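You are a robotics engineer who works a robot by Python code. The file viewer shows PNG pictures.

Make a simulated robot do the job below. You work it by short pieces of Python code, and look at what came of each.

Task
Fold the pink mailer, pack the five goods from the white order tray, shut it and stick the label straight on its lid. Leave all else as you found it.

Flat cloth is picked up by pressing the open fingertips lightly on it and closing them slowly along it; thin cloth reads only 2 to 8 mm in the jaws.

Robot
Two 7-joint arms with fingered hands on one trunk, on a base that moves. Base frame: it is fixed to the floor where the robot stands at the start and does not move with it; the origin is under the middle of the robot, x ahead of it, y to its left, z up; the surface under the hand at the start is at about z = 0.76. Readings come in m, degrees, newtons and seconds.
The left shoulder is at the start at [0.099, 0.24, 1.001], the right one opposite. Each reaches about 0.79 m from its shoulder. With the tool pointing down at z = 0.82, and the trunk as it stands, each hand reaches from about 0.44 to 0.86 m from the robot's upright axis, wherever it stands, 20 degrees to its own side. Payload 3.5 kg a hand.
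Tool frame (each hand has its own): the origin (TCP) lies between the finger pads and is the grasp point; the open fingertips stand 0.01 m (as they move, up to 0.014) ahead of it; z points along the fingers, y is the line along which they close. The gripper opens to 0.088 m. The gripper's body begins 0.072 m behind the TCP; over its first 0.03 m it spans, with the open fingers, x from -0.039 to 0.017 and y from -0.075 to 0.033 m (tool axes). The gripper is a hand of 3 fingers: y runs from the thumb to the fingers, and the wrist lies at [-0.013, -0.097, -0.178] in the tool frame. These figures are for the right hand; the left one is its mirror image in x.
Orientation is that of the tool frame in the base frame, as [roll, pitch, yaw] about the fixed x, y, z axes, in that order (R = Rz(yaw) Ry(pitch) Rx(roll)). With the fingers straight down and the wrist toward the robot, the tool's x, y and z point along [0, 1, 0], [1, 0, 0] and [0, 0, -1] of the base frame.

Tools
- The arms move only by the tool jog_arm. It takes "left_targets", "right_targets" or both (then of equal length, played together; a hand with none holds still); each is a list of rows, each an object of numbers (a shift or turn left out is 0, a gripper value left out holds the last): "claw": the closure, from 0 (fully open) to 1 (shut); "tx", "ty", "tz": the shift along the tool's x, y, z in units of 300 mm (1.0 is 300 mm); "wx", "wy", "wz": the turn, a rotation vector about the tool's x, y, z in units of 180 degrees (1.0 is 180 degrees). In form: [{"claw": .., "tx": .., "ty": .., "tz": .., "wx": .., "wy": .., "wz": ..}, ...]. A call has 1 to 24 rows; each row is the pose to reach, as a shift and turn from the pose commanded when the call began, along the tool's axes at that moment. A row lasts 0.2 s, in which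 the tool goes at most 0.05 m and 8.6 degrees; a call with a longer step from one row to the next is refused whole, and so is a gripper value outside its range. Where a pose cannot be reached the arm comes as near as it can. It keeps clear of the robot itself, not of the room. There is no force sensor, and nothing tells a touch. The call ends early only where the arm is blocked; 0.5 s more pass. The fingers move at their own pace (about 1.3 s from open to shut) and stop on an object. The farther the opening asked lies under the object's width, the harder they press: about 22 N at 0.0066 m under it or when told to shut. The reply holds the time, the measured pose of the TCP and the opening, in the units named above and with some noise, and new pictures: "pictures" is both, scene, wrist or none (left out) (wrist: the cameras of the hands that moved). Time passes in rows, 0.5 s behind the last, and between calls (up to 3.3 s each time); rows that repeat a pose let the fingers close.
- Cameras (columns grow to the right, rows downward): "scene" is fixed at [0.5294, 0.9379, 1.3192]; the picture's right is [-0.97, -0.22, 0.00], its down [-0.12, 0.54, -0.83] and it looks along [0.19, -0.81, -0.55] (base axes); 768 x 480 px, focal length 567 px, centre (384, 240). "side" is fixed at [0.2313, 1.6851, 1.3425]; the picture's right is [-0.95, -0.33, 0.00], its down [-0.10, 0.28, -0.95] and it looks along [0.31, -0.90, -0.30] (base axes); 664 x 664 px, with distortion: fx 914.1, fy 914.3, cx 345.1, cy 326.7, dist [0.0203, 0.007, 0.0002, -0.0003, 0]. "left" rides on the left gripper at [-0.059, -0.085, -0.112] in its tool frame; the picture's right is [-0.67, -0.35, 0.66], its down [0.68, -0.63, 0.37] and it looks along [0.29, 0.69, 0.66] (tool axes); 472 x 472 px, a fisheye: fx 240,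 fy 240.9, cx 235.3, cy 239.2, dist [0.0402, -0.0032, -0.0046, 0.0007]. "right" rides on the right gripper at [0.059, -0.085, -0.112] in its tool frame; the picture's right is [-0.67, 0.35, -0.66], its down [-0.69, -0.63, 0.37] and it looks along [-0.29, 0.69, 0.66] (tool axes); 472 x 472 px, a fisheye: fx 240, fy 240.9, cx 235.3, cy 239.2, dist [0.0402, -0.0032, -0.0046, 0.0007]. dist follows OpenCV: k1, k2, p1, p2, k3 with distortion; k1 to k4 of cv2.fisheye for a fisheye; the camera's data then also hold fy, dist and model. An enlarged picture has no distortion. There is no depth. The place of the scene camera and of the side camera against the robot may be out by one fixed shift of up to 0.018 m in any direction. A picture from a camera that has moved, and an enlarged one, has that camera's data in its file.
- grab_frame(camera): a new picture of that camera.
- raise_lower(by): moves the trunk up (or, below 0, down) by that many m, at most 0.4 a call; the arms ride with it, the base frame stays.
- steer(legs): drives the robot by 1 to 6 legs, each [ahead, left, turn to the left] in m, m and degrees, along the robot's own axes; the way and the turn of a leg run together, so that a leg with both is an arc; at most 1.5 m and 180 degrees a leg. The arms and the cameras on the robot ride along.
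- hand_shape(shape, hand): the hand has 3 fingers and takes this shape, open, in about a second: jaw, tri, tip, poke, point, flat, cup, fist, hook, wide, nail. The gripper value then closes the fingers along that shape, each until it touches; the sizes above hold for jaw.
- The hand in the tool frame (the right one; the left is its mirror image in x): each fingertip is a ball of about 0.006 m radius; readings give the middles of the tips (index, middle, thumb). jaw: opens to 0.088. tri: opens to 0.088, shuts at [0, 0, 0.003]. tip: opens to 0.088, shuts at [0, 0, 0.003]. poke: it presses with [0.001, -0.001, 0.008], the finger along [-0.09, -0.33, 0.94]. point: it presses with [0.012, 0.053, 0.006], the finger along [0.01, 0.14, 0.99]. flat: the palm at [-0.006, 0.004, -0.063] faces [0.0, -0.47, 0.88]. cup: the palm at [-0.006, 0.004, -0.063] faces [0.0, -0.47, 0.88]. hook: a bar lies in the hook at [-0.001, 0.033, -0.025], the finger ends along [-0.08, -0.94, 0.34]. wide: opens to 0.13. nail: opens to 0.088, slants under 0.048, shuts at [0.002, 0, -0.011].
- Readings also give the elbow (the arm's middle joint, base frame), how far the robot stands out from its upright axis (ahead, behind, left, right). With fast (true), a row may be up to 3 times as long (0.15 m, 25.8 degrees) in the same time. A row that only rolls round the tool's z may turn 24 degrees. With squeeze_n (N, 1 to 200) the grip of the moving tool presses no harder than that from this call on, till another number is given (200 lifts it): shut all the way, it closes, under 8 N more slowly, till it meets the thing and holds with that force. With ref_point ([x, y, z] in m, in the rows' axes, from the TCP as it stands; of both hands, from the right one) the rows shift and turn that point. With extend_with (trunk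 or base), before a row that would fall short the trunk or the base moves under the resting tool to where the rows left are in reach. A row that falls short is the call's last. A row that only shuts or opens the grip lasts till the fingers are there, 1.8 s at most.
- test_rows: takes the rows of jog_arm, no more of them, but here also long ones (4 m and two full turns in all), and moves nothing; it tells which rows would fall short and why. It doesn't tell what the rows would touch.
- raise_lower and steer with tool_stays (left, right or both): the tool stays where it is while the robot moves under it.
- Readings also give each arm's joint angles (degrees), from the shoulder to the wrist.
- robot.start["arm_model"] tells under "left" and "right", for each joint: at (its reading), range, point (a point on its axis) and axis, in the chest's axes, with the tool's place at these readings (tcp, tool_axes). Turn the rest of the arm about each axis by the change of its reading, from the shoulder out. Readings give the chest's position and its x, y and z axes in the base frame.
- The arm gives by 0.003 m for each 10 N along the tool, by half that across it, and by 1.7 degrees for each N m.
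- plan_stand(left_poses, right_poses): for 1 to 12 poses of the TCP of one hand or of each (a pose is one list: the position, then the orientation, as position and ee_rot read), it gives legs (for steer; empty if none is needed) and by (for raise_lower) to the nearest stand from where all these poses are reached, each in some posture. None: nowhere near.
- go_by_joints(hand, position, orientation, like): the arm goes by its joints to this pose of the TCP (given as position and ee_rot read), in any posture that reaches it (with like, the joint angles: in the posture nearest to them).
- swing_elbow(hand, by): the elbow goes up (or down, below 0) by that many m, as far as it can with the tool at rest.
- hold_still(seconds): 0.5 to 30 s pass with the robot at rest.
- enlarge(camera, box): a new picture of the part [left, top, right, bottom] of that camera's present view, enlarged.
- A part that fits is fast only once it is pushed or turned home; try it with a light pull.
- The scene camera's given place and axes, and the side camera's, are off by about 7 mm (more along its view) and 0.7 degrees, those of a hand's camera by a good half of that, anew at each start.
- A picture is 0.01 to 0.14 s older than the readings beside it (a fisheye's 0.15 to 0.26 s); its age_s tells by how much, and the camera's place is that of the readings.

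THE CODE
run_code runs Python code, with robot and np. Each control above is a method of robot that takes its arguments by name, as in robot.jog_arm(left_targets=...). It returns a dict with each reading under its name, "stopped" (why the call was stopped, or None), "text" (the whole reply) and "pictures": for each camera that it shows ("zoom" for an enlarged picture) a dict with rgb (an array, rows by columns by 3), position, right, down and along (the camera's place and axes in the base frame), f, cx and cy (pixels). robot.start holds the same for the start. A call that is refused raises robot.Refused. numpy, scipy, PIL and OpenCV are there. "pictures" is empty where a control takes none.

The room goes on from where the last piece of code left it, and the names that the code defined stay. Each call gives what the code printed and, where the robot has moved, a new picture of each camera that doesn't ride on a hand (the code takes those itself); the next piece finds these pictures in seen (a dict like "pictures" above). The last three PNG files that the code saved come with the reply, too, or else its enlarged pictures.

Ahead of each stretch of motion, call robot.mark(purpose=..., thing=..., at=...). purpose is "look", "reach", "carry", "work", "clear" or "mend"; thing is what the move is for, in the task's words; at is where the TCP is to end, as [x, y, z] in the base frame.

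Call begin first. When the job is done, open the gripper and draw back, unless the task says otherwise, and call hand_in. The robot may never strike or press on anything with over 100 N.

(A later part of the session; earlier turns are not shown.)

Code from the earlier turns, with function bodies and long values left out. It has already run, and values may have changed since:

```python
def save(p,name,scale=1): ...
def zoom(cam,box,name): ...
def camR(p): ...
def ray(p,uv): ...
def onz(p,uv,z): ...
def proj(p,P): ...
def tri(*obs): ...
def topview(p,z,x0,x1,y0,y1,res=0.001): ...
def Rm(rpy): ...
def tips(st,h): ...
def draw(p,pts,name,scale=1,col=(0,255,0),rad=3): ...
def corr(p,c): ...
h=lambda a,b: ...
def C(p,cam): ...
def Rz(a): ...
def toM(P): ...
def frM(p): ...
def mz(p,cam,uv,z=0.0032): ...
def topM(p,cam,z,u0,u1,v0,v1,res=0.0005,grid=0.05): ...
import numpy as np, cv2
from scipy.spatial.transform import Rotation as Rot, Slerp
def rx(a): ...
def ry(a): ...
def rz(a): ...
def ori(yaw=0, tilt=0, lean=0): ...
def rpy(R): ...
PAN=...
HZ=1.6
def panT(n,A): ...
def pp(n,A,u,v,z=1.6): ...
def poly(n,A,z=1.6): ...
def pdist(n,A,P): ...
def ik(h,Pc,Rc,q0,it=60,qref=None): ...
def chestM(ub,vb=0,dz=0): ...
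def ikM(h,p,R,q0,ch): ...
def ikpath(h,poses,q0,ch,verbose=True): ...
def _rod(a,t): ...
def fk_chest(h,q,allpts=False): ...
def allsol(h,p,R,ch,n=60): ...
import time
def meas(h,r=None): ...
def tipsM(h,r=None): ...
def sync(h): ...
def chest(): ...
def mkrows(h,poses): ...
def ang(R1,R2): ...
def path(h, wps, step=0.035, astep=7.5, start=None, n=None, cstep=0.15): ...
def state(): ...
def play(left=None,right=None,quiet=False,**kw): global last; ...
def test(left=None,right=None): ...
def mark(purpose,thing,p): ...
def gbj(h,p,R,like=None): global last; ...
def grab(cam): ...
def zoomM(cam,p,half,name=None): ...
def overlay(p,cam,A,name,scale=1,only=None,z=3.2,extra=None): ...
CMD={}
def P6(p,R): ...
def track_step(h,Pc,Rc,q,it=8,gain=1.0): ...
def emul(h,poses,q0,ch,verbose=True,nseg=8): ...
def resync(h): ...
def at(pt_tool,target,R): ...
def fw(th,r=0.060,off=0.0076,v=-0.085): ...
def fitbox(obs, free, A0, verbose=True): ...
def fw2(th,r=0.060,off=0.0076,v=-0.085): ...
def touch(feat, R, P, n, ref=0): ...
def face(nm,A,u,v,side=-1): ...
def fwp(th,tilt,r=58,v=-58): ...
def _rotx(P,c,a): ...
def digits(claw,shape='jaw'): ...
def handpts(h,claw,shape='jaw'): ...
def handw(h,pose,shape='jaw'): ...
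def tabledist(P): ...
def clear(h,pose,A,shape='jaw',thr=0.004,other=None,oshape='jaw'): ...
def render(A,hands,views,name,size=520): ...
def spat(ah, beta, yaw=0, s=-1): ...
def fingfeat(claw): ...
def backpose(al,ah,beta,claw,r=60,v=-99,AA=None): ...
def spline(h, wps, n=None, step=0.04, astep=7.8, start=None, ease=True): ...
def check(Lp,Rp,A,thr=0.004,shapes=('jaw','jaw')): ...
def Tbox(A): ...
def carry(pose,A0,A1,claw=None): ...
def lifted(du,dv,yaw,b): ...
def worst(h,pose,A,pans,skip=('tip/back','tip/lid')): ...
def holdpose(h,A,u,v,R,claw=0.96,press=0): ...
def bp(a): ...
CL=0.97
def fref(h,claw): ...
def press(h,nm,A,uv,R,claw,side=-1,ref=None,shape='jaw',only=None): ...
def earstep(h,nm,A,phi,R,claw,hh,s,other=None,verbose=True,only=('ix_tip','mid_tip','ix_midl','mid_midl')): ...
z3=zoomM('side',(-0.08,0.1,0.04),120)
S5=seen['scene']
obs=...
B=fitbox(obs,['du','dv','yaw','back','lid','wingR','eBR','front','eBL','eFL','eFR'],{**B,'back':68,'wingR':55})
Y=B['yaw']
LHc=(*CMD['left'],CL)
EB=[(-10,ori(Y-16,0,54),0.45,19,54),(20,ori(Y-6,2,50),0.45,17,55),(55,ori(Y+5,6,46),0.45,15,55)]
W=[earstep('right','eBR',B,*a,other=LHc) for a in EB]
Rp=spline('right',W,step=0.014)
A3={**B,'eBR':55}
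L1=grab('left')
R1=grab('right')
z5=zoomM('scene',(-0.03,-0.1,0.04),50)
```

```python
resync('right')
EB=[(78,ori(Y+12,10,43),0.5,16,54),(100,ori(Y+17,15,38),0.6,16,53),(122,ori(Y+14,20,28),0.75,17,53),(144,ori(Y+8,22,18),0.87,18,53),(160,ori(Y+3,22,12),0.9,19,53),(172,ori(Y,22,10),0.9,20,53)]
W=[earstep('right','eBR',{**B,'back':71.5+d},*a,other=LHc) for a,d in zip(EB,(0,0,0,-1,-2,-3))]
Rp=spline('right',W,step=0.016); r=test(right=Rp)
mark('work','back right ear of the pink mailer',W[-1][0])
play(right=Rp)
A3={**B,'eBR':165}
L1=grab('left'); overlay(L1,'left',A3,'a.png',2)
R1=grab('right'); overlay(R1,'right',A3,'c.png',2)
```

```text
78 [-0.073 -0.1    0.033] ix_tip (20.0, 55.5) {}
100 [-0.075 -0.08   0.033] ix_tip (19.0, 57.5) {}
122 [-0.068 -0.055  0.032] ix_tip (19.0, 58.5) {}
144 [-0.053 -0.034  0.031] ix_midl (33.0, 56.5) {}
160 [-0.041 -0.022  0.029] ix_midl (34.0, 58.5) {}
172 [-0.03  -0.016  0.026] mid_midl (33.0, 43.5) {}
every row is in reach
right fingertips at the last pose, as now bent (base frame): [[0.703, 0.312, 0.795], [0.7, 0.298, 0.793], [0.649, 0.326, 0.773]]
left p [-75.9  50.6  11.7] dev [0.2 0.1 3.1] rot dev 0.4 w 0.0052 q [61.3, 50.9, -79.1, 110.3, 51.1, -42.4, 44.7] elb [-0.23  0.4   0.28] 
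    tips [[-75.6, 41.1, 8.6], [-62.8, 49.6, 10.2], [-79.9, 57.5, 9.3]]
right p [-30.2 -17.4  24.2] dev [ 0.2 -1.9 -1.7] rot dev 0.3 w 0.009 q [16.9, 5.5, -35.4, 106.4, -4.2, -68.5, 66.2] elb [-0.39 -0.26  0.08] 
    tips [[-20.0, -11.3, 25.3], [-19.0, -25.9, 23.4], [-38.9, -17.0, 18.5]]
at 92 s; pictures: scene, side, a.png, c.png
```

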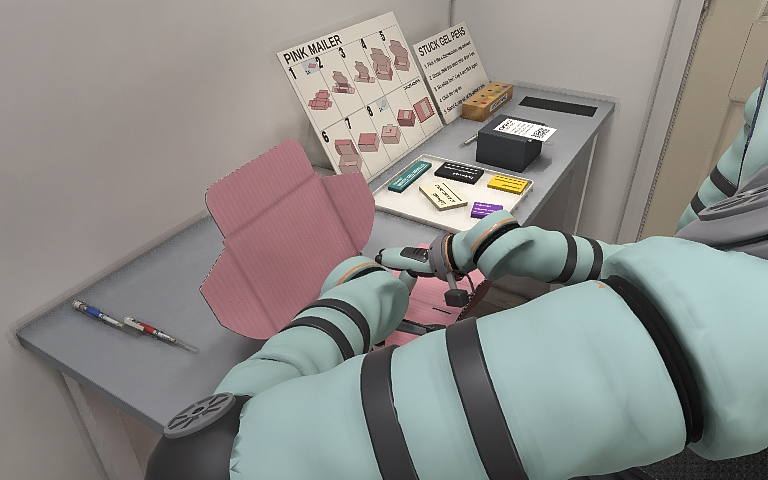

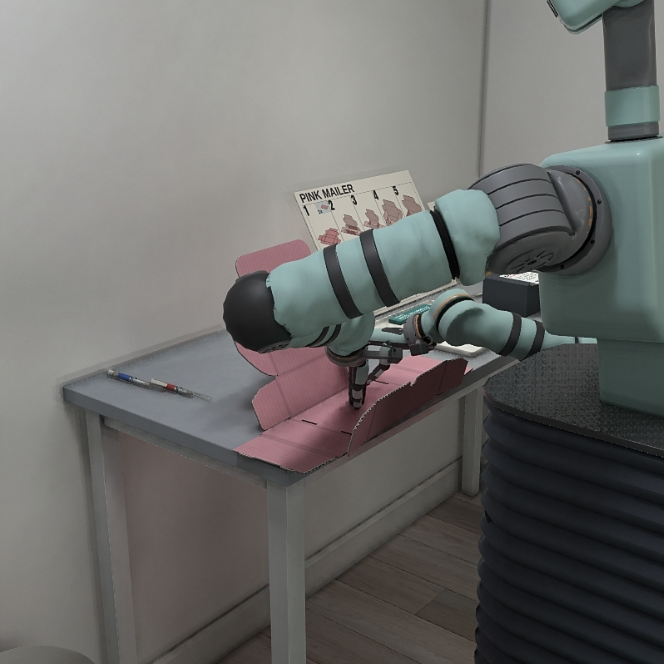

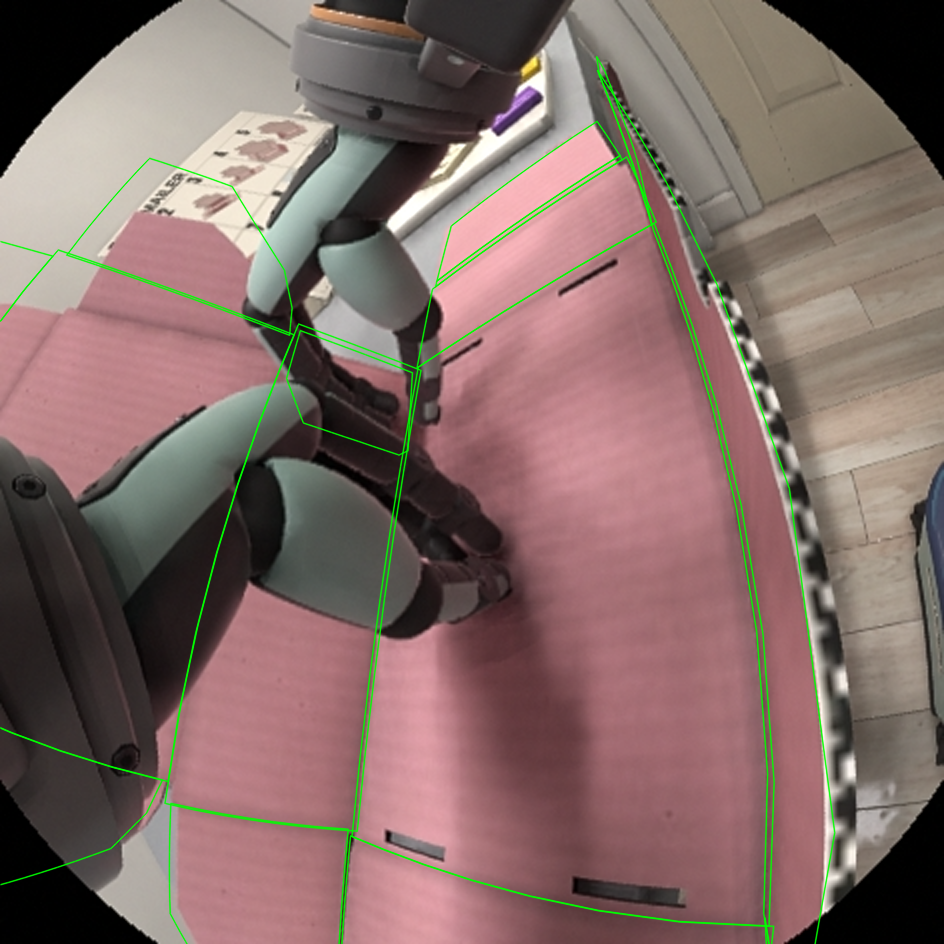

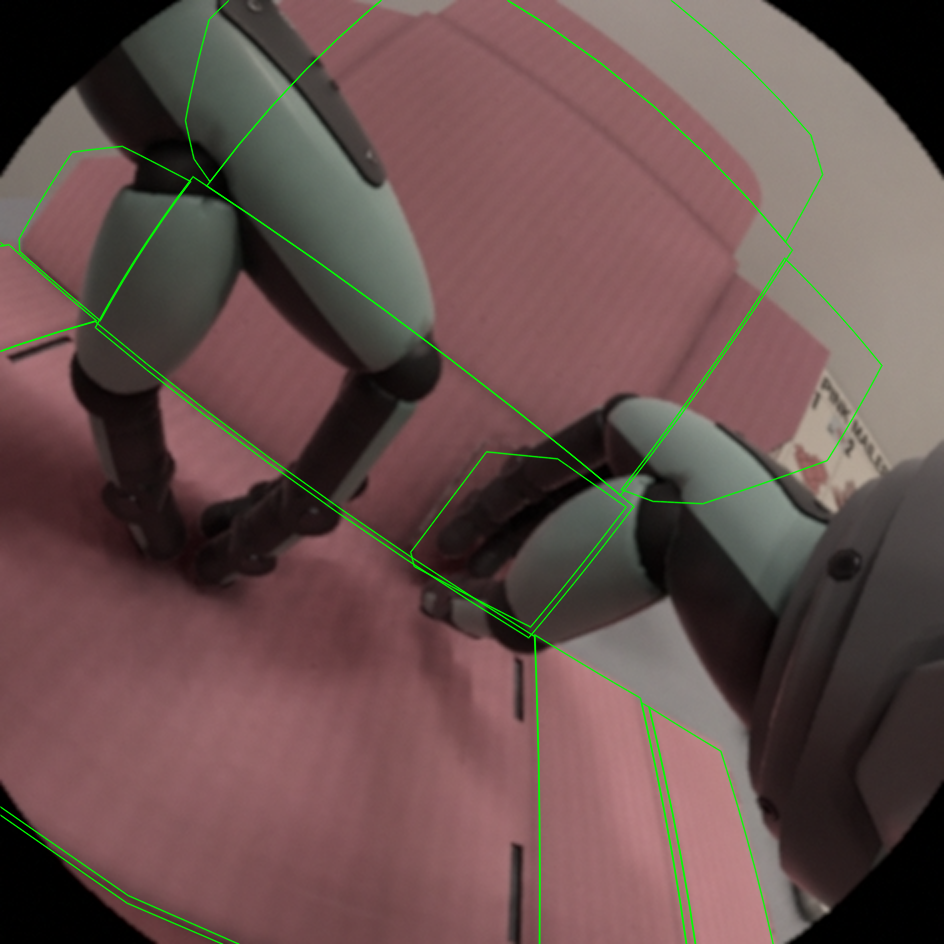

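```python
B2={**B,'eBR':85,'back':66}
EF=[(-16,ori(Y+85,8,-35),0.9,22,52),(15,ori(Y+85,15,-33),0.9,20,53),(50,ori(Y+85,28,-22),0.9,18,53),(85,ori(Y+85,36,-3),0.9,17,53),(115,ori(Y+82,30,14),0.9,17,53),(145,ori(Y+78,17,24),0.9,18,53),(170,ori(Y+75,6,27),0.9,19,53)]
WF=[earstep('right','eFR',{**B2,'front':75+d},*a,other=LHc) for a,d in zip(EF,(0,0,0,0,0,-2,-4))]
out=[W[3],earstep('right','eBR',B,108,ori(Y+22,18,25),0.9,20,58,verbose=False),(pp('base',B,-10,-140,62),ori(Y+50,15,8),0.9),(pp('base',B,-62,-196,62),ori(Y+75,10,-15),0.9),(pp('base',B,-100,-185,34),ori(Y+85,8,-32),0.9),WF[0]]
Rp=spline('right',out,step=0.03); check(None,Rp[4:],B2); print(len(Rp))
R2=spline('right',WF[1:],start=WF[0],step=0.018); print(len(R2)); r=test(right=Rp); r=test(right=Rp+R2)
```

```text
-16 [-0.176 -0.14   0.016] mid_tip (25.0, 50.5) {}
15 [-0.148 -0.146  0.02 ] mid_midl (33.0, 46.5) {}
50 [-0.118 -0.135  0.024] mid_midl (32.0, 54.5) {'mid_prox/eFR': 1}
85 [-0.1   -0.103  0.028] mid_midl (29.0, 63.5) {'mid_prox/eFR': 4}
115 [-0.103 -0.075  0.03 ] ix_midl (32.0, 54.5) {}
145 [-0.118 -0.051  0.032] ix_tip (22.0, 50.5) {}
170 [-0.139 -0.039  0.029] ix_tip (24.0, 53.5) {'th_tip/eFR': 0}
0 L {'ix_tip/base': -4, 'mid_tip/base': -3, 'th_tip/base': -4, 'ix_tip/table': 0, 'mid_tip/table': 0, 'th_tip/table': -1} R {'ix_prox/eBR': 3, 'ix_midl/eBR': 1, 'ix_tip/eBR': 3, 'mid_prox/eBR': 2, 'mid_midl/eBR': -4, 'mid_tip/eBR': -3}
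1 L {} R {'mid_midl/eBR': 1, 'mid_tip/eBR': 3}
9 L {} R {'ix_midl/eFR': -1, 'ix_tip/eFR': -3}
10 L {} R {'mid_midl/eFR': -3, 'mid_tip/eFR': -3}
16
13
every row is in reach
right fingertips at the last pose, as now bent (base frame): [[0.496, 0.262, 0.771], [0.506, 0.258, 0.78], [0.493, 0.241, 0.774]]
every row is in reach
right fingertips at the last pose, as now bent (base frame): [[0.566, 0.344, 0.789], [0.577, 0.337, 0.784], [0.559, 0.324, 0.787]]
at 92 s; pictures: scene, side
```

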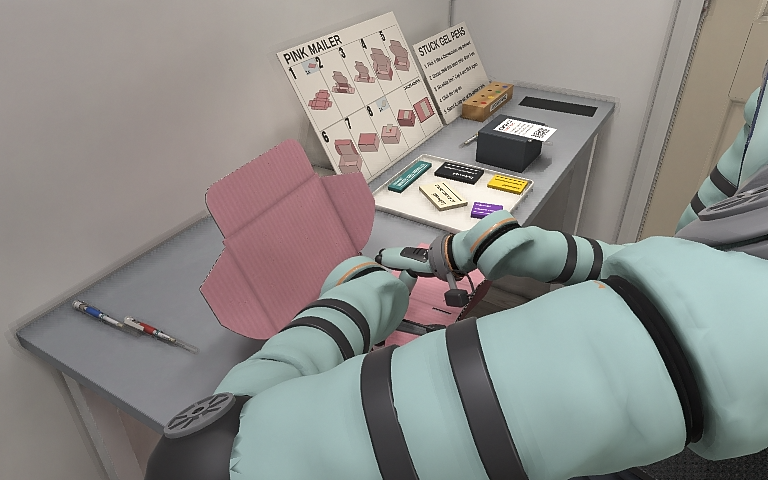

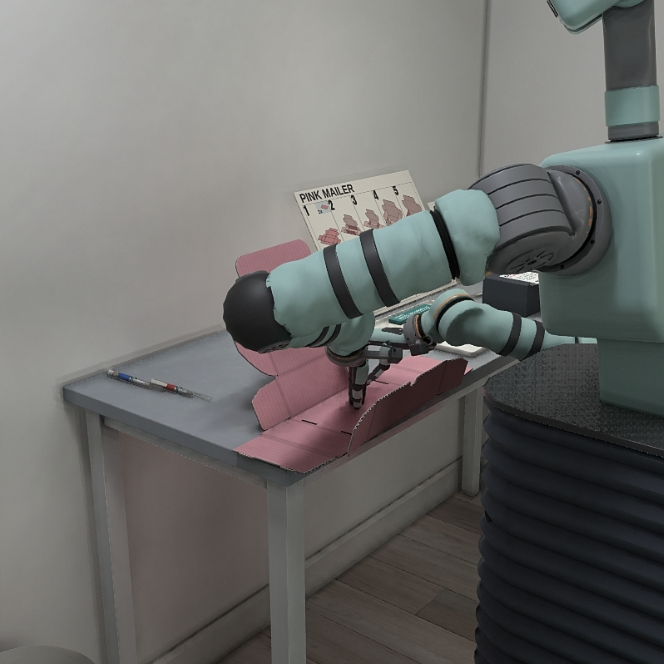

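```python
EF=[(-16,ori(Y+85,8,-35),0.9,22,52),(15,ori(Y+85,15,-33),0.9,20,53),(50,ori(Y+85,28,-22),0.9,18,53),(85,ori(Y+85,36,-3),0.9,17,52),(115,ori(Y+85,30,14),0.9,17,52),(145,ori(Y+86,17,24),0.9,18,53),(170,ori(Y+88,6,27),0.9,19,53)]
WF=[earstep('right','eFR',{**B2,'front':75+d},*a,other=LHc) for a,d in zip(EF,(0,0,0,0,0,-2,-4))]
out=[W[3],earstep('right','eBR',B,108,ori(Y+22,18,25),0.9,20,58,verbose=False),(pp('base',B,-10,-145,58),ori(Y+50,15,8),0.9),(pp('base',B,-66,-212,58),ori(Y+75,10,-15),0.9),(pp('base',B,-104,-192,32),ori(Y+85,8,-32),0.9),WF[0]]
Rp=spline('right',out,step=0.032); check(None,Rp[6:],B2)
R2=spline('right',WF[1:4],start=WF[0],step=0.018)
mark('reach','front right ear of the pink mailer',WF[0][0])
play(right=Rp,quiet=True)
mark('work','front right ear of the pink mailer',WF[-1][0])
play(right=R2)
A3={**B2,'eFR':85}
L1=grab('left'); overlay(L1,'left',A3,'a.png',2)
R1=grab('right'); overlay(R1,'right',A3,'c.png',2)
```

```text
-16 [-0.176 -0.14   0.016] mid_tip (25.0, 50.5) {}
15 [-0.148 -0.146  0.02 ] mid_midl (33.0, 46.5) {}
50 [-0.118 -0.135  0.024] mid_midl (32.0, 54.5) {'mid_prox/eFR': 1}
85 [-0.101 -0.103  0.028] mid_midl (29.0, 62.5) {'mid_prox/eFR': 4}
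115 [-0.103 -0.075  0.03 ] ix_midl (32.0, 53.5) {}
145 [-0.117 -0.052  0.031] ix_tip (22.0, 49.5) {}
170 [-0.136 -0.04   0.029] ix_tip (24.0, 51.5) {}
0 L {'ix_tip/base': -4, 'mid_tip/base': -3, 'th_tip/base': -4, 'ix_tip/table': 0, 'mid_tip/table': 0, 'th_tip/table': -1} R {}
8 L {} R {'mid_midl/eFR': 2, 'mid_tip/eFR': 3}
left p [-76.7  48.8  12.6] dev [-0.6 -1.6  4. ] rot dev 0.3 w 0.004 q [61.3, 51.0, -79.1, 110.5, 51.1, -42.6, 44.8] elb [-0.22  0.4   0.28] 
    tips [[-76.3, 39.4, 9.5], [-63.5, 47.8, 11.1], [-80.8, 54.2, 9.3]]
right p [-101.1 -103.6   25.7] dev [ 0.  -0.5 -1.9] rot dev 0.2 w 0.0094 q [85.0, 52.5, -127.3, 93.1, 31.8, 53.8, 1.5] elb [-0.18 -0.4   0.36] 
    tips [[-106.5, -93.6, 29.0], [-92.0, -93.6, 29.5], [-100.8, -110.6, 18.0]]
at 98 s; pictures: scene, side, a.png, c.png
```

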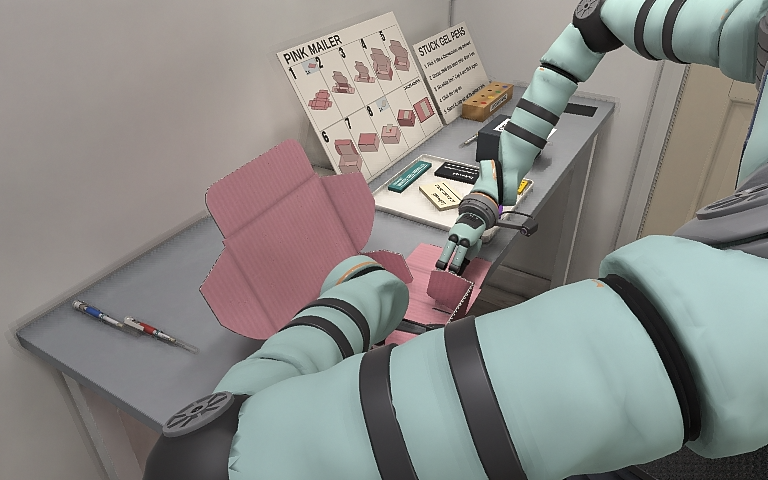

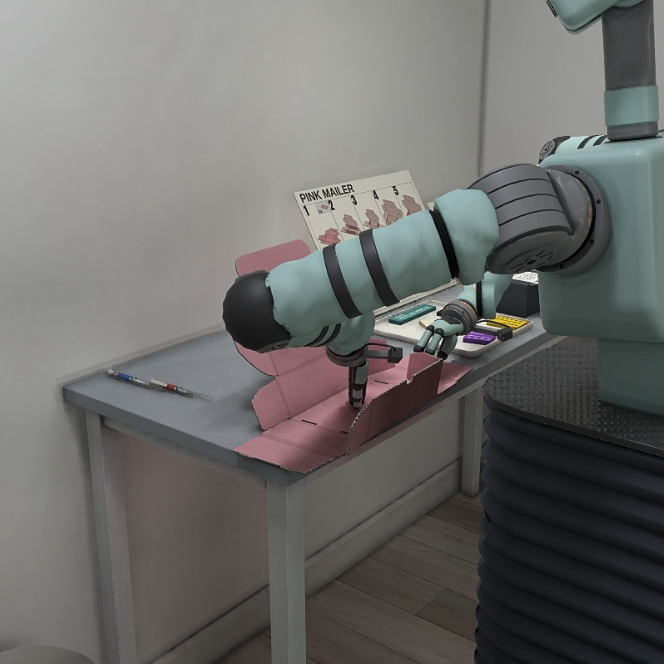

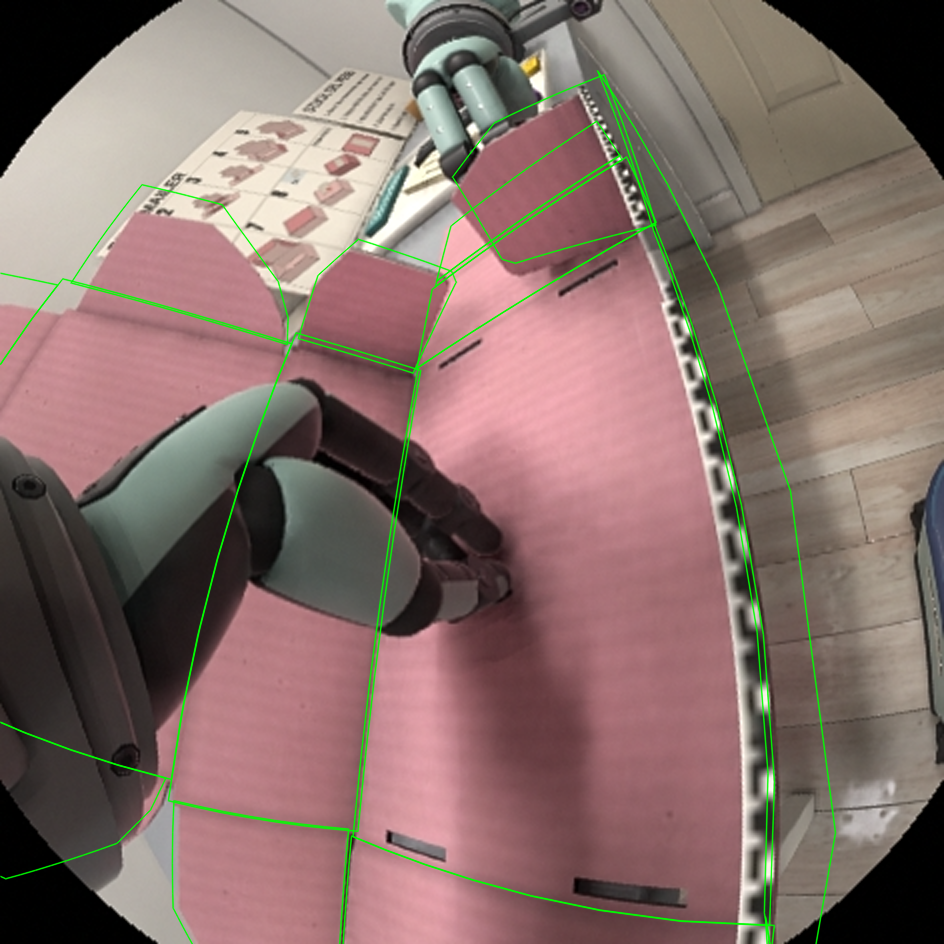

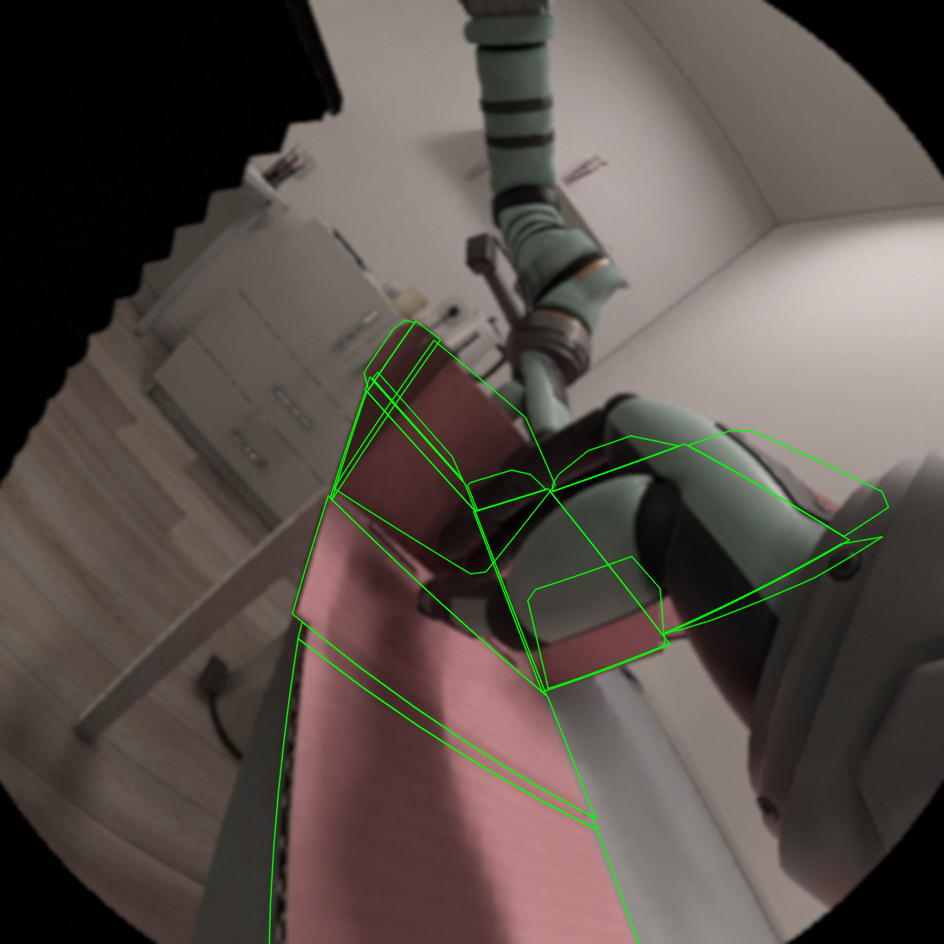

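```python
Ao=fitbox([(L1,'left',h(358,251),'eBR',(120.7,-173.5,3.2)),(L1,'left',h(443,277),'eBR',(77.5,-173.5,3.2)),(L1,'left',h(62,311),'lid',(275,-100,3.2)),(L1,'left',h(138,212),'wingR',(247.5,-159,3.2)),(L1,'left',h(288,349),'back',(139,-104,3.2)),(L1,'left',h(452,198),'eFR',(-120.7,-173.5,3.2)),(L1,'left',h(581,90),'front',(-138.5,-108,1.6)),(L1,'left',h(670,298),'front',(-138.5,11,1.6)),(L1,'left',h(510,272),'eFR',(-77.5,-173.5,3.2))],['back','lid','wingR','eBR','front','eFR'],A3)
WF=[earstep('right','eFR',{**B2,'front':f},*a,other=LHc) for a,f in zip(EF[4:],(80,74,68))]
R2=spline('right',WF,step=0.018); r=test(right=R2)
mark('work','front right ear of the pink mailer',WF[-1][0])
play(right=R2)
A3={**Ao,'eFR':160,'front':68}
L1=grab('left'); overlay(L1,'left',A3,'a.png',2)
```

```text
{'du': -86.1, 'dv': 33.6, 'yaw': 5.5, 'front': 82.3, 'eFL': -8.1, 'eFR': 84.0, 'back': 64.4, 'dz': 0, 'pitch': 0, 'lid': -4.8, 'eBL': 0.1, 'wingR': 36.4, 'wingL': 0, 'eBR': 90.5} [-4.4 -1.8  1.2  0.2  4.7 -1.9 -0.1  0.1  2.3 -4.7 -1.  -0.  -1.8 -6.  -3.9 -8.3 -0.8 -0.4]
115 [-0.1   -0.076  0.026] ix_midl (32.0, 52.5) {}
145 [-0.117 -0.052  0.031] ix_tip (22.0, 49.5) {}
170 [-0.138 -0.04   0.03 ] ix_tip (24.0, 51.5) {}
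every row is in reach
right fingertips at the last pose, as now bent (base frame): [[0.564, 0.343, 0.791], [0.576, 0.339, 0.784], [0.561, 0.322, 0.787]]
left p [-77.1  51.2  12.3] dev [-1.   0.7  3.7] rot dev 0.3 w 0.0037 q [61.1, 50.9, -79.2, 110.3, 51.0, -42.4, 44.7] elb [-0.22  0.4   0.27] 
    tips [[-76.8, 41.8, 9.2], [-64.0, 50.2, 10.8], [-81.3, 56.6, 9.0]]
right p [-139.4  -39.4   29.7] dev [-1.5  0.4 -0.3] rot dev 0.2 w 0.0092 q [102.4, 31.3, -134.3, 88.2, 8.7, 45.0, 68.1] elb [-0.14 -0.28  0.41] 
    tips [[-145.5, -29.3, 30.3], [-132.5, -28.7, 23.6], [-140.3, -49.4, 27.0]]
at 100 s; pictures: scene, side, a.png
```

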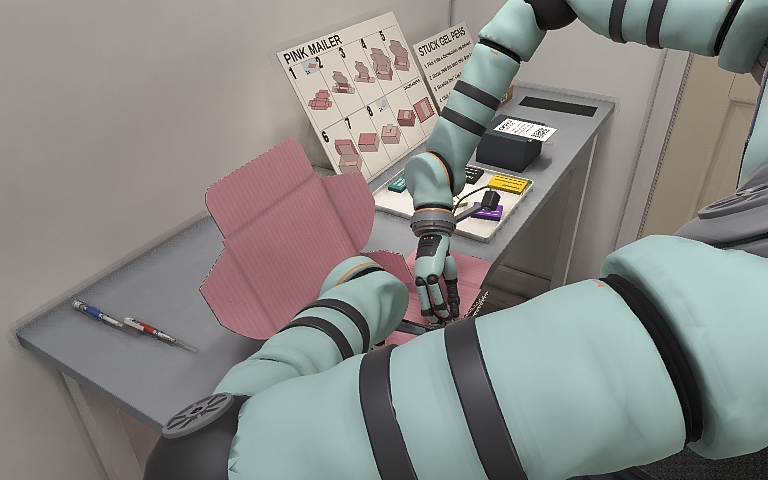

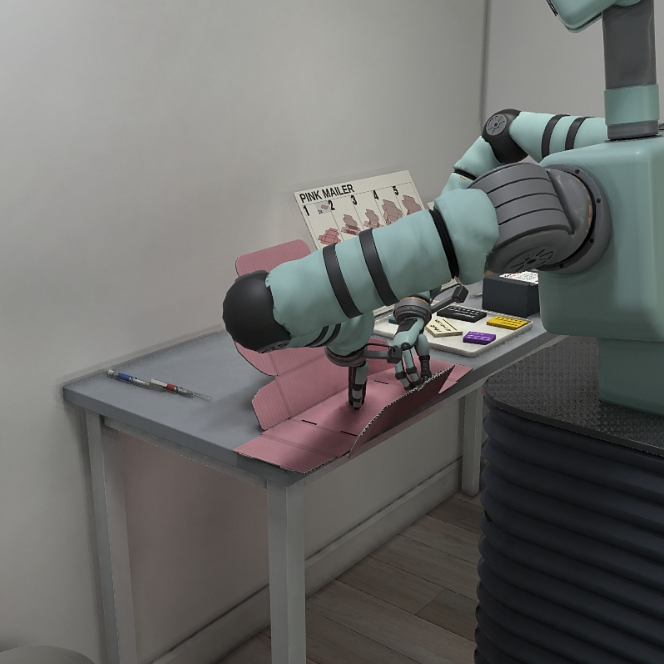

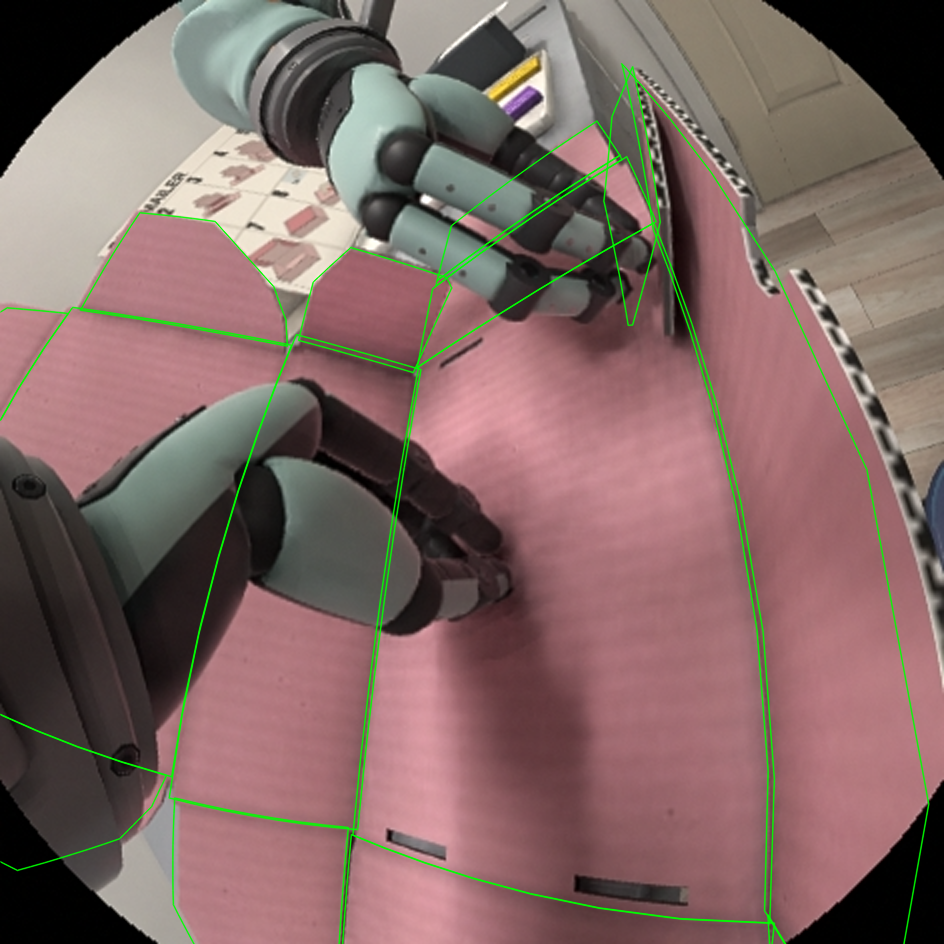

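```python
from scipy.optimize import minimize
def fastT(n,A):
    par,p,a,_=PAN[n]
    if par is None: return panT(n,A)
    R,t=fastT(par,A); p=np.array([p[0],p[1],HZ]); Ri=_rod(np.array([a[0],a[1],0.]),np.radians(A.get(n,0)))
    return R@Ri,R@(p-Ri@p)+t
def simside(h,poses,A,side,rest=(0,0,0),x0=None,sub=4,verbose=True,ears=True,claw0=None):
    # quasi-static side flap in the box frame (mm); hand spheres and ear tops are obstacles
    sg=1 if side=='L' else -1; Rb,tb=panT('base',A); x=np.array(x0 if x0 is not None else rest,float); rest=np.array(rest,float); out=[]
    E=[]
    if ears:
        for e,t in(('eF'+side,-1),('eB'+side,1)):
            for hh,s in((66.9,0),(65.5,20),(64,41.5),(57,54),(50.7,66)):
                E.append((pp(e,A,t*(70+hh-1.2),sg*(107.5+s))*1000-tb)@Rb)
    Ls=(70,6,66.5); Wd=(71,68,66)
    def dist(x,Q):
        a=np.radians(np.cumsum(x)); o=np.array([110.5,1.6]); D=[]
        for L,w,t in zip(Ls,Wd,a):
            d=np.array([np.cos(t),np.sin(t)]); q=np.stack([sg*Q[:,1],Q[:,2]],1)-o; s=q@d; nn=q@np.array([-d[1],d[0]])
            D.append(np.sqrt(np.maximum(0,np.abs(Q[:,0])-w)**2+np.maximum(0,np.maximum(-s,s-L))**2+nn**2)-1.6); o=o+L*d
        return np.array(D)
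    prev=poses[0]
    for i,ps in enumerate(poses):
        sl=Slerp([0,1],Rot.from_matrix([prev[1],ps[1]]))
        for s in np.linspace(0,1,sub+1)[1:]:
            n,P,r=handw(h,(prev[0]+s*(ps[0]-prev[0]),sl(s).as_matrix(),prev[2]+s*(ps[2]-prev[2]))); Q=(P*1000-tb)@Rb; r=r*1000
            if ears: Q=np.vstack([Q,E]); r=np.r_[r,[1.2]*len(E)]; n=n+['ear']*len(E)
            k=dist(x,Q).min(0)-r<25; Qk=Q[k]; rk=r[k]; nk=[a for a,b in zip(n,k) if b]
            f=lambda y:0.5*np.sum((y-rest)**2)*1e-2+(3*np.sum(np.minimum(0,dist(y,Qk)-rk)**2) if len(Qk) else 0)
            for rep in range(6):
                b=[(max(-1 if j==0 else -30,x[j]-2.5),min(91 if j==0 else 130,x[j]+2.5)) for j in range(3)]
                y=minimize(f,x,method='L-BFGS-B',bounds=b).x; dd=np.abs(y-x).max(); x=y
                if dd<2: break
        prev=ps; c={}
        if len(Qk):
            D=dist(x,Qk)-rk
            for a,b in zip(*np.where(D<0.3)): c[nk[b]+'/'+('side','spine','roll')[a]]=round(float(D[a,b]),1)
        AA={**A,'side'+side:x[0],'spine'+side:x[1],'roll'+side:x[2]}; out.append(AA)
        if verbose: print(i,np.round(x),c,{k:v for k,v in clear(h,ps,AA,thr=0.002).items() if not k.endswith(('side'+side,'spine'+side,'roll'+side))})
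    return out
B={**Ao,'front':70,'eFR':90,'eBR':90}
def bpt(u,v,z,A=None): return pp('base',A or B,u,v,z)
def midtip(h,claw):
    r=digits(claw)['mid'][3]/1000
    if h=='left': r=r*[-1,1,1]
    return r
def P_(h,pt,R,claw,ref='mid',A=None):
    D=digits(claw); r={'mid':D['mid'][3],'th':D['th'][3],'fin':(D['mid'][3]+D['ix'][3])/2,'ix':D['ix'][3]}[ref]/1000
    if h=='left': r=r*[-1,1,1]
    return (bpt(*pt,A=A)-R@r,R,claw)
Y=B['yaw']
SW=[P_('right',(-65,-168,-15),ori(Y+100,5,-62),0.95),P_('right',(-64.5,-168,-3),ori(Y+100,5,-62),0.95),P_('right',(-62,-168,12),ori(Y+100,8,-60),0.95),
P_('right',(-60,-162,28),ori(Y+98,16,-57),0.95),P_('right',(-58,-152,43),ori(Y+96,26,-53),0.95),P_('right',(-56,-140,55),ori(Y+94,38,-48),0.95),P_('right',(-52,-130,66),ori(Y+92,48,-42),0.92),
P_('right',(-46,-121,92),ori(Y+90,56,-35),0.68,'fin'),P_('right',(-36,-103,116),ori(Y+90,56,-26),0.42,'fin'),P_('right',(-22,-78,112),ori(Y+90,44,-15),0.35,'fin'),P_('right',(-8,-60,92),ori(Y+90,28,-5),0.36,'fin'),P_('right',(0,-56,72),ori(Y+90,14,0),0.38,'fin')]
Rb,tb=panT('base',B)
for w in SW: print(np.round(((w[0]+w[1]@digits(w[2])['th'][3]/1000)*1000-tb)@Rb),end=' ')
print(); t0=time.time(); o=simside('right',SW,B,'R',sub=6); print(time.time()-t0)
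print([clear('right',w,{},other=LHc,thr=-1) for w in SW[-3:]])
```

```text
[ -65. -186.  -24.] [ -64. -186.  -12.] [ -61. -186.    3.] [ -59. -179.   18.] [ -56. -168.   31.] [ -53. -154.   41.] [ -48. -144.   49.] [ -28. -144.   63.] [ -15. -139.   69.] [ -12. -129.   66.] [  -7. -121.   61.] [  -2. -121.   57.] 
0 [0. 0. 0.] {} {}
1 [10. -0. -0.] {'mid_midl/side': -0.0} {'th_tip/table': 2}
2 [27. -0. -0.] {'mid_midl/side': -0.1} {'th_tip/table': 0}
3 [45. -0. -0.] {'mid_midl/side': -0.1} {}
4 [62. -0. -0.] {'mid_midl/side': -0.1} {}
5 [74. -0. -0.] {'mid_midl/side': -0.1, 'mid_midl/spine': 0.1} {}
6 [81.  7.  0.] {'mid_midl/spine': -0.1, 'mid_midl/roll': -0.1} {}
7 [84. 16.  9.] {'ix_tip/roll': -0.1} {}
8 [73. 32. 29.] {'th_tip/side': -0.0, 'th_tip/spine': -0.0, 'ix_tip/roll': -0.1} {}
9 [81. 35. 32.] {'th_tip/side': -0.0, 'ix_tip/roll': -0.1} {}
10 [87. 23. 62.] {'th_tip/side': -0.2, 'ix_tip/roll': -0.2, 'ear/roll': 0.1} {}
11 [89. 17. 87.] {'ear/spine': -0.1, 'ix_tip/roll': -0.2, 'mid_tip/roll': -0.2, 'ear/roll': -0.8} {}
1.4021618366241455
[{}, {}, {}]
at 100 s; pictures: none, as the robot has not moved
```

```python
resync('right')
SW[1]=P_('right',(-65.5,-168,-2),ori(Y+100,5,-62),0.95); SW[2]=P_('right',(-65,-168,14),ori(Y+100,8,-60),0.95)
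out=[earstep('right','eFR',{**B,'front':72},135,ori(Y+88,18,14),0.9,22,56,verbose=False),earstep('right','eFR',{**B,'front':74},95,ori(Y+90,24,-8),0.9,24,56,verbose=False),P_('right',(-48,-160,42),ori(Y+95,16,-35),0.93),P_('right',(-92,-172,24),ori(Y+100,6,-55),0.95),P_('right',(-86,-169,-13),ori(Y+100,5,-62),0.95),SW[0]]
Rp=spline('right',out,step=0.022); check(None,Rp[6:],B,thr=0.003); print(len(Rp))
r=test(right=Rp); r=test(right=[Rp[i] for i in range(1,len(Rp),2)]+SW[:11])
```

```text
0 L {'ix_tip/base': -4, 'mid_tip/base': -3, 'th_tip/base': -4, 'ix_tip/table': 0, 'mid_tip/table': 0, 'th_tip/table': -1} R {}
8 L {} R {'th_tip/table': 2}
15
every row is in reach
right fingertips at the last pose, as now bent (base frame): [[0.528, 0.238, 0.733], [0.534, 0.237, 0.746], [0.529, 0.217, 0.738]]
every row is in reach
right fingertips at the last pose, as now bent (base frame): [[0.607, 0.306, 0.841], [0.62, 0.303, 0.842], [0.607, 0.287, 0.832]]
at 100 s; pictures: scene, side
```

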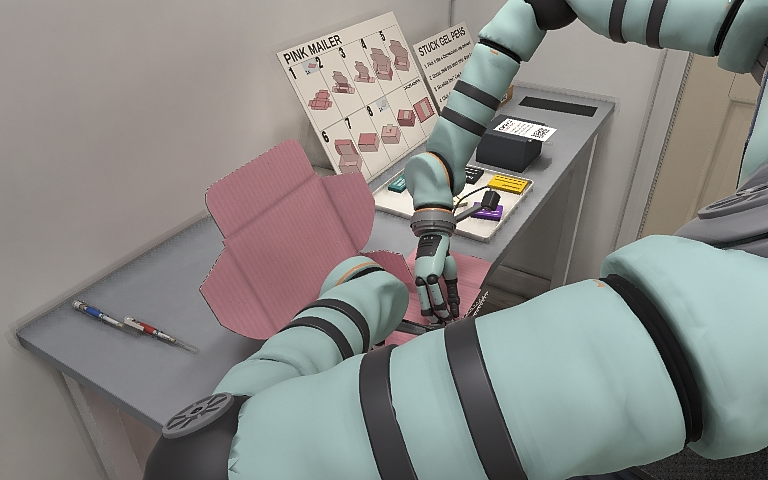

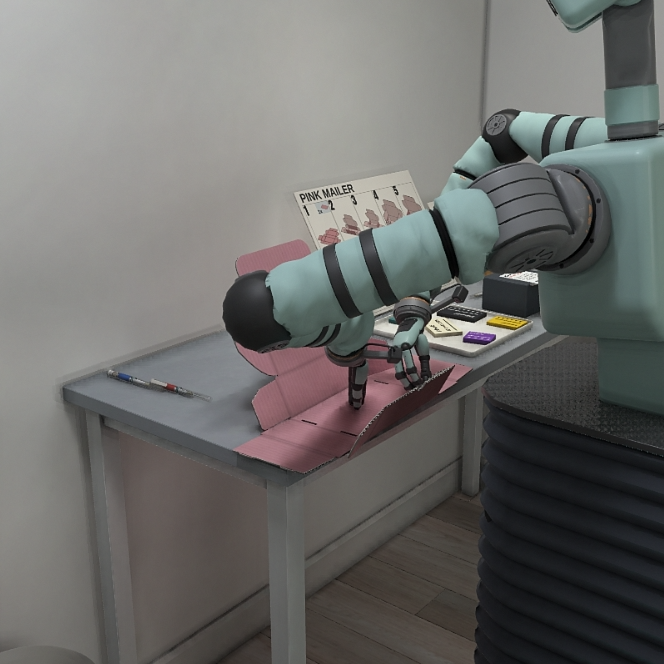

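```python
import inspect
ps=grab('scene'); pd=grab('side'); pr=grab('right'); pl=grab('left')
zoomM('scene',(-0.03,0.0,0.03),230,'a.png')
from PIL import Image
im=np.hstack([pl['rgb'],pr['rgb']]); Image.fromarray(im).resize((1888,944)).save('b.png')
Image.fromarray(pd['rgb']).resize((1100,1100)).save('c.png')
print(SW[0][1])
```

```text
[[-0.4524 -0.3404  0.8243]
 [-0.1255  0.9394  0.319 ]
 [-0.8829  0.0409 -0.4677]]
at 100 s; pictures: a.png, b.png, c.png
```

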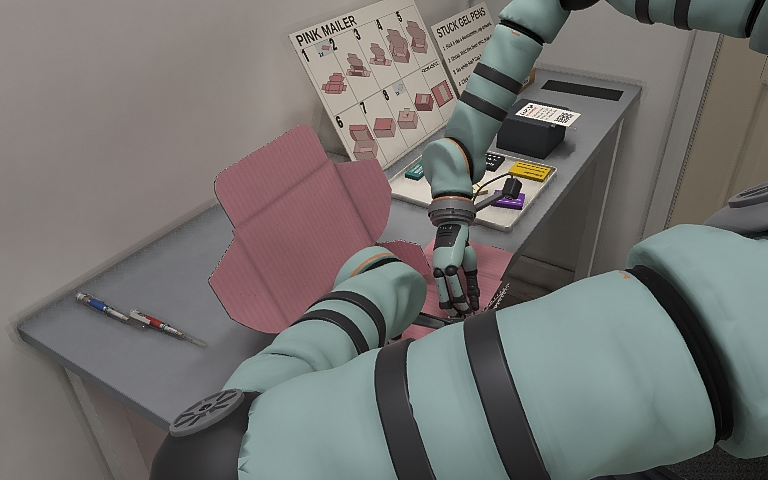

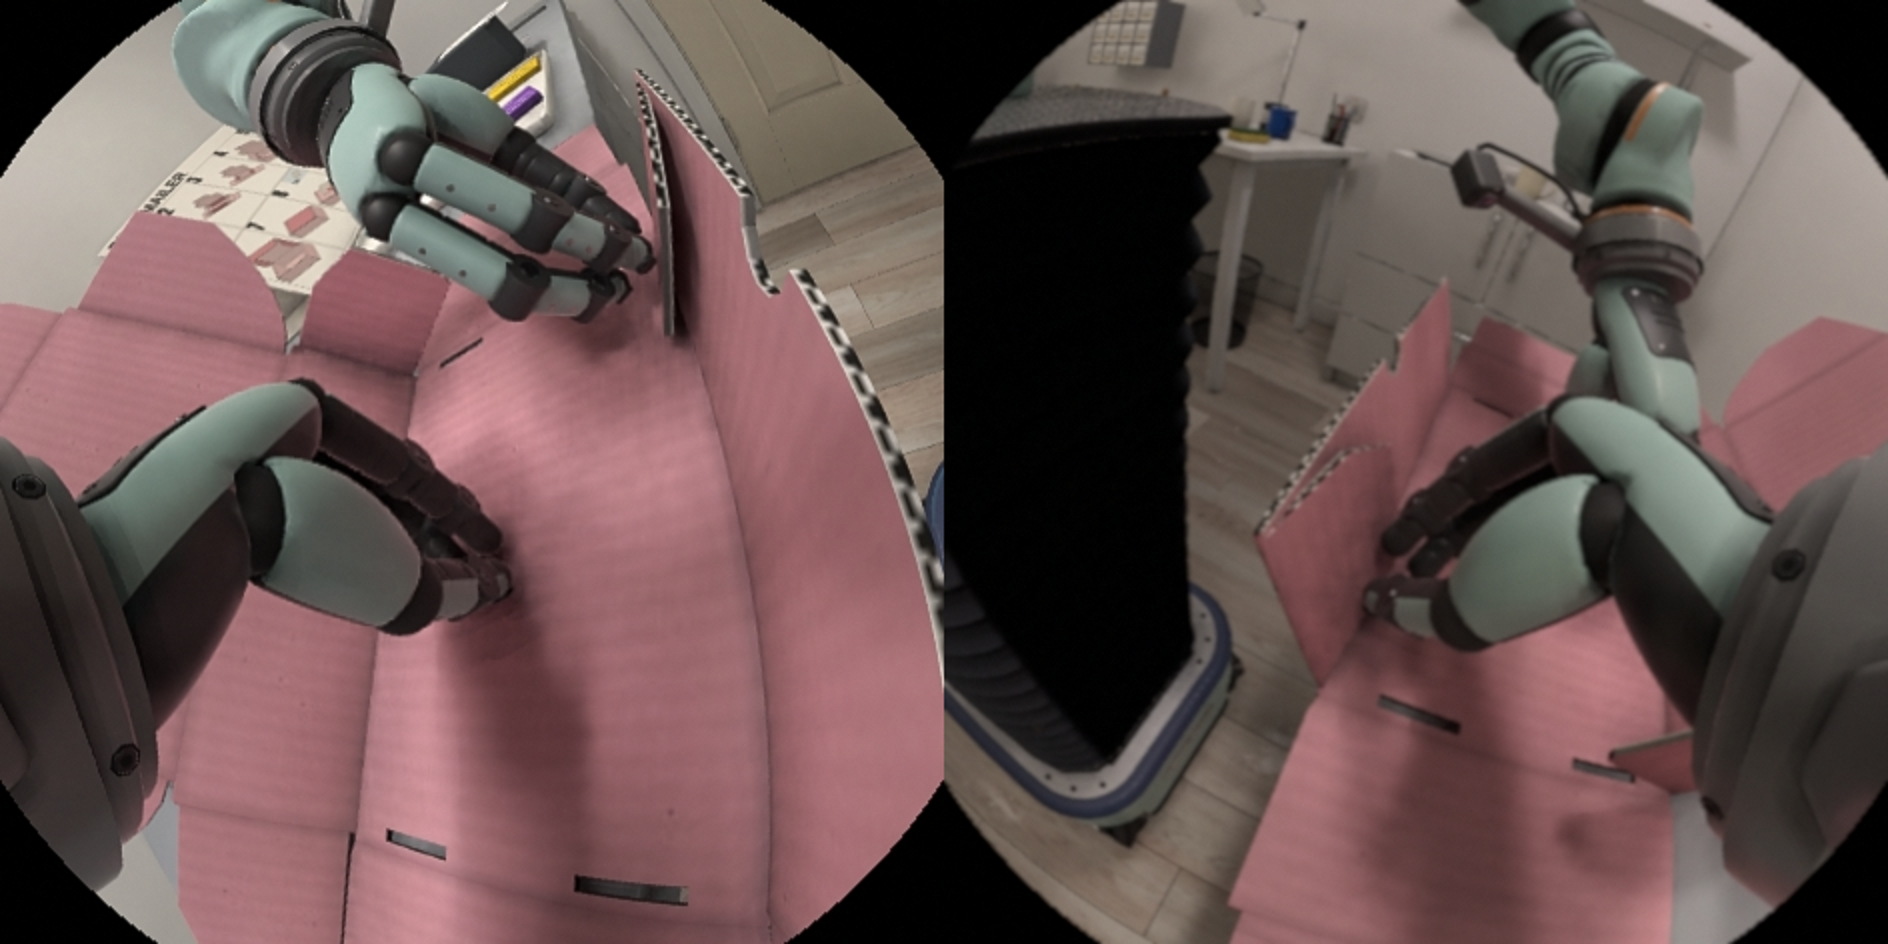

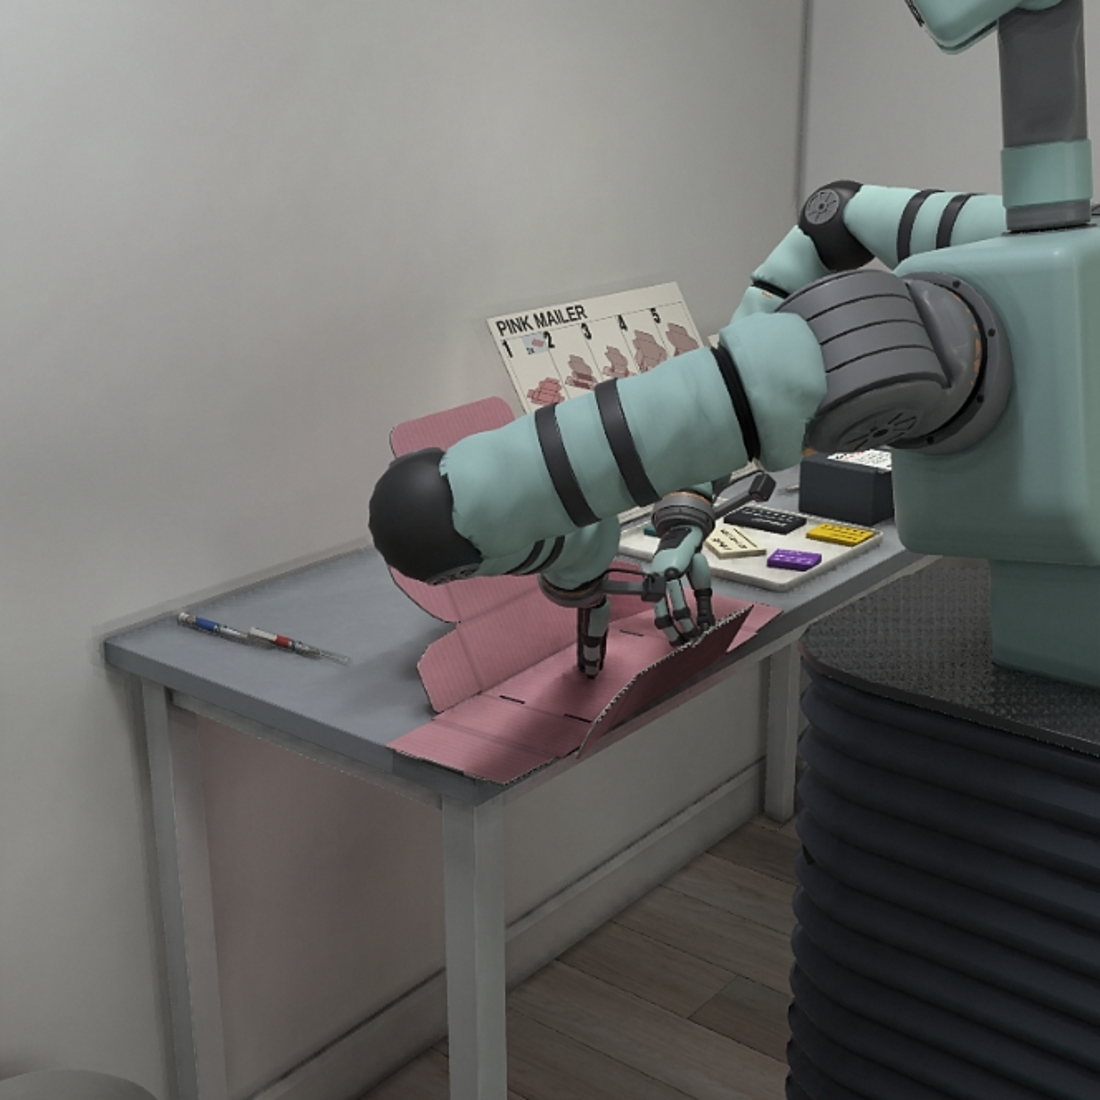

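```python
mark('reach','right side flap of the pink mailer',Rp[-1][0])
r=play(right=Rp[:13])
pl=grab('left'); pr=grab('right')
Image.fromarray(np.hstack([pl['rgb'],pr['rgb']])).resize((1888,944)).save('b.png')
print(tipsM('right'))
```

```text
left p [-76.1  50.1  11.5] dev [ 0.  -0.4  2.9] rot dev 0.1 w 0.0047 q [61.2, 50.8, -79.3, 110.0, 51.2, -42.2, 44.5] elb [-0.22  0.4   0.27] 
    tips [[-75.7, 40.7, 8.4], [-62.9, 49.1, 10.0], [-80.6, 56.6, 10.0]]
right p [-163.3 -157.3   -3. ] dev [ 0.8 -1.6 -2.2] rot dev 0.2 w 0.0046 q [15.1, 66.3, -57.3, 119.9, -12.4, 3.3, -17.7] elb [-0.4  -0.51  0.24] 
    tips [[-165.6, -147.3, -8.8], [-158.3, -147.8, 2.7], [-159.1, -164.7, -4.8]]
[[-0.1656 -0.1473 -0.0088]
 [-0.1583 -0.1478  0.0027]
 [-0.1591 -0.1647 -0.0048]]
at 103 s; pictures: scene, side, b.png
```

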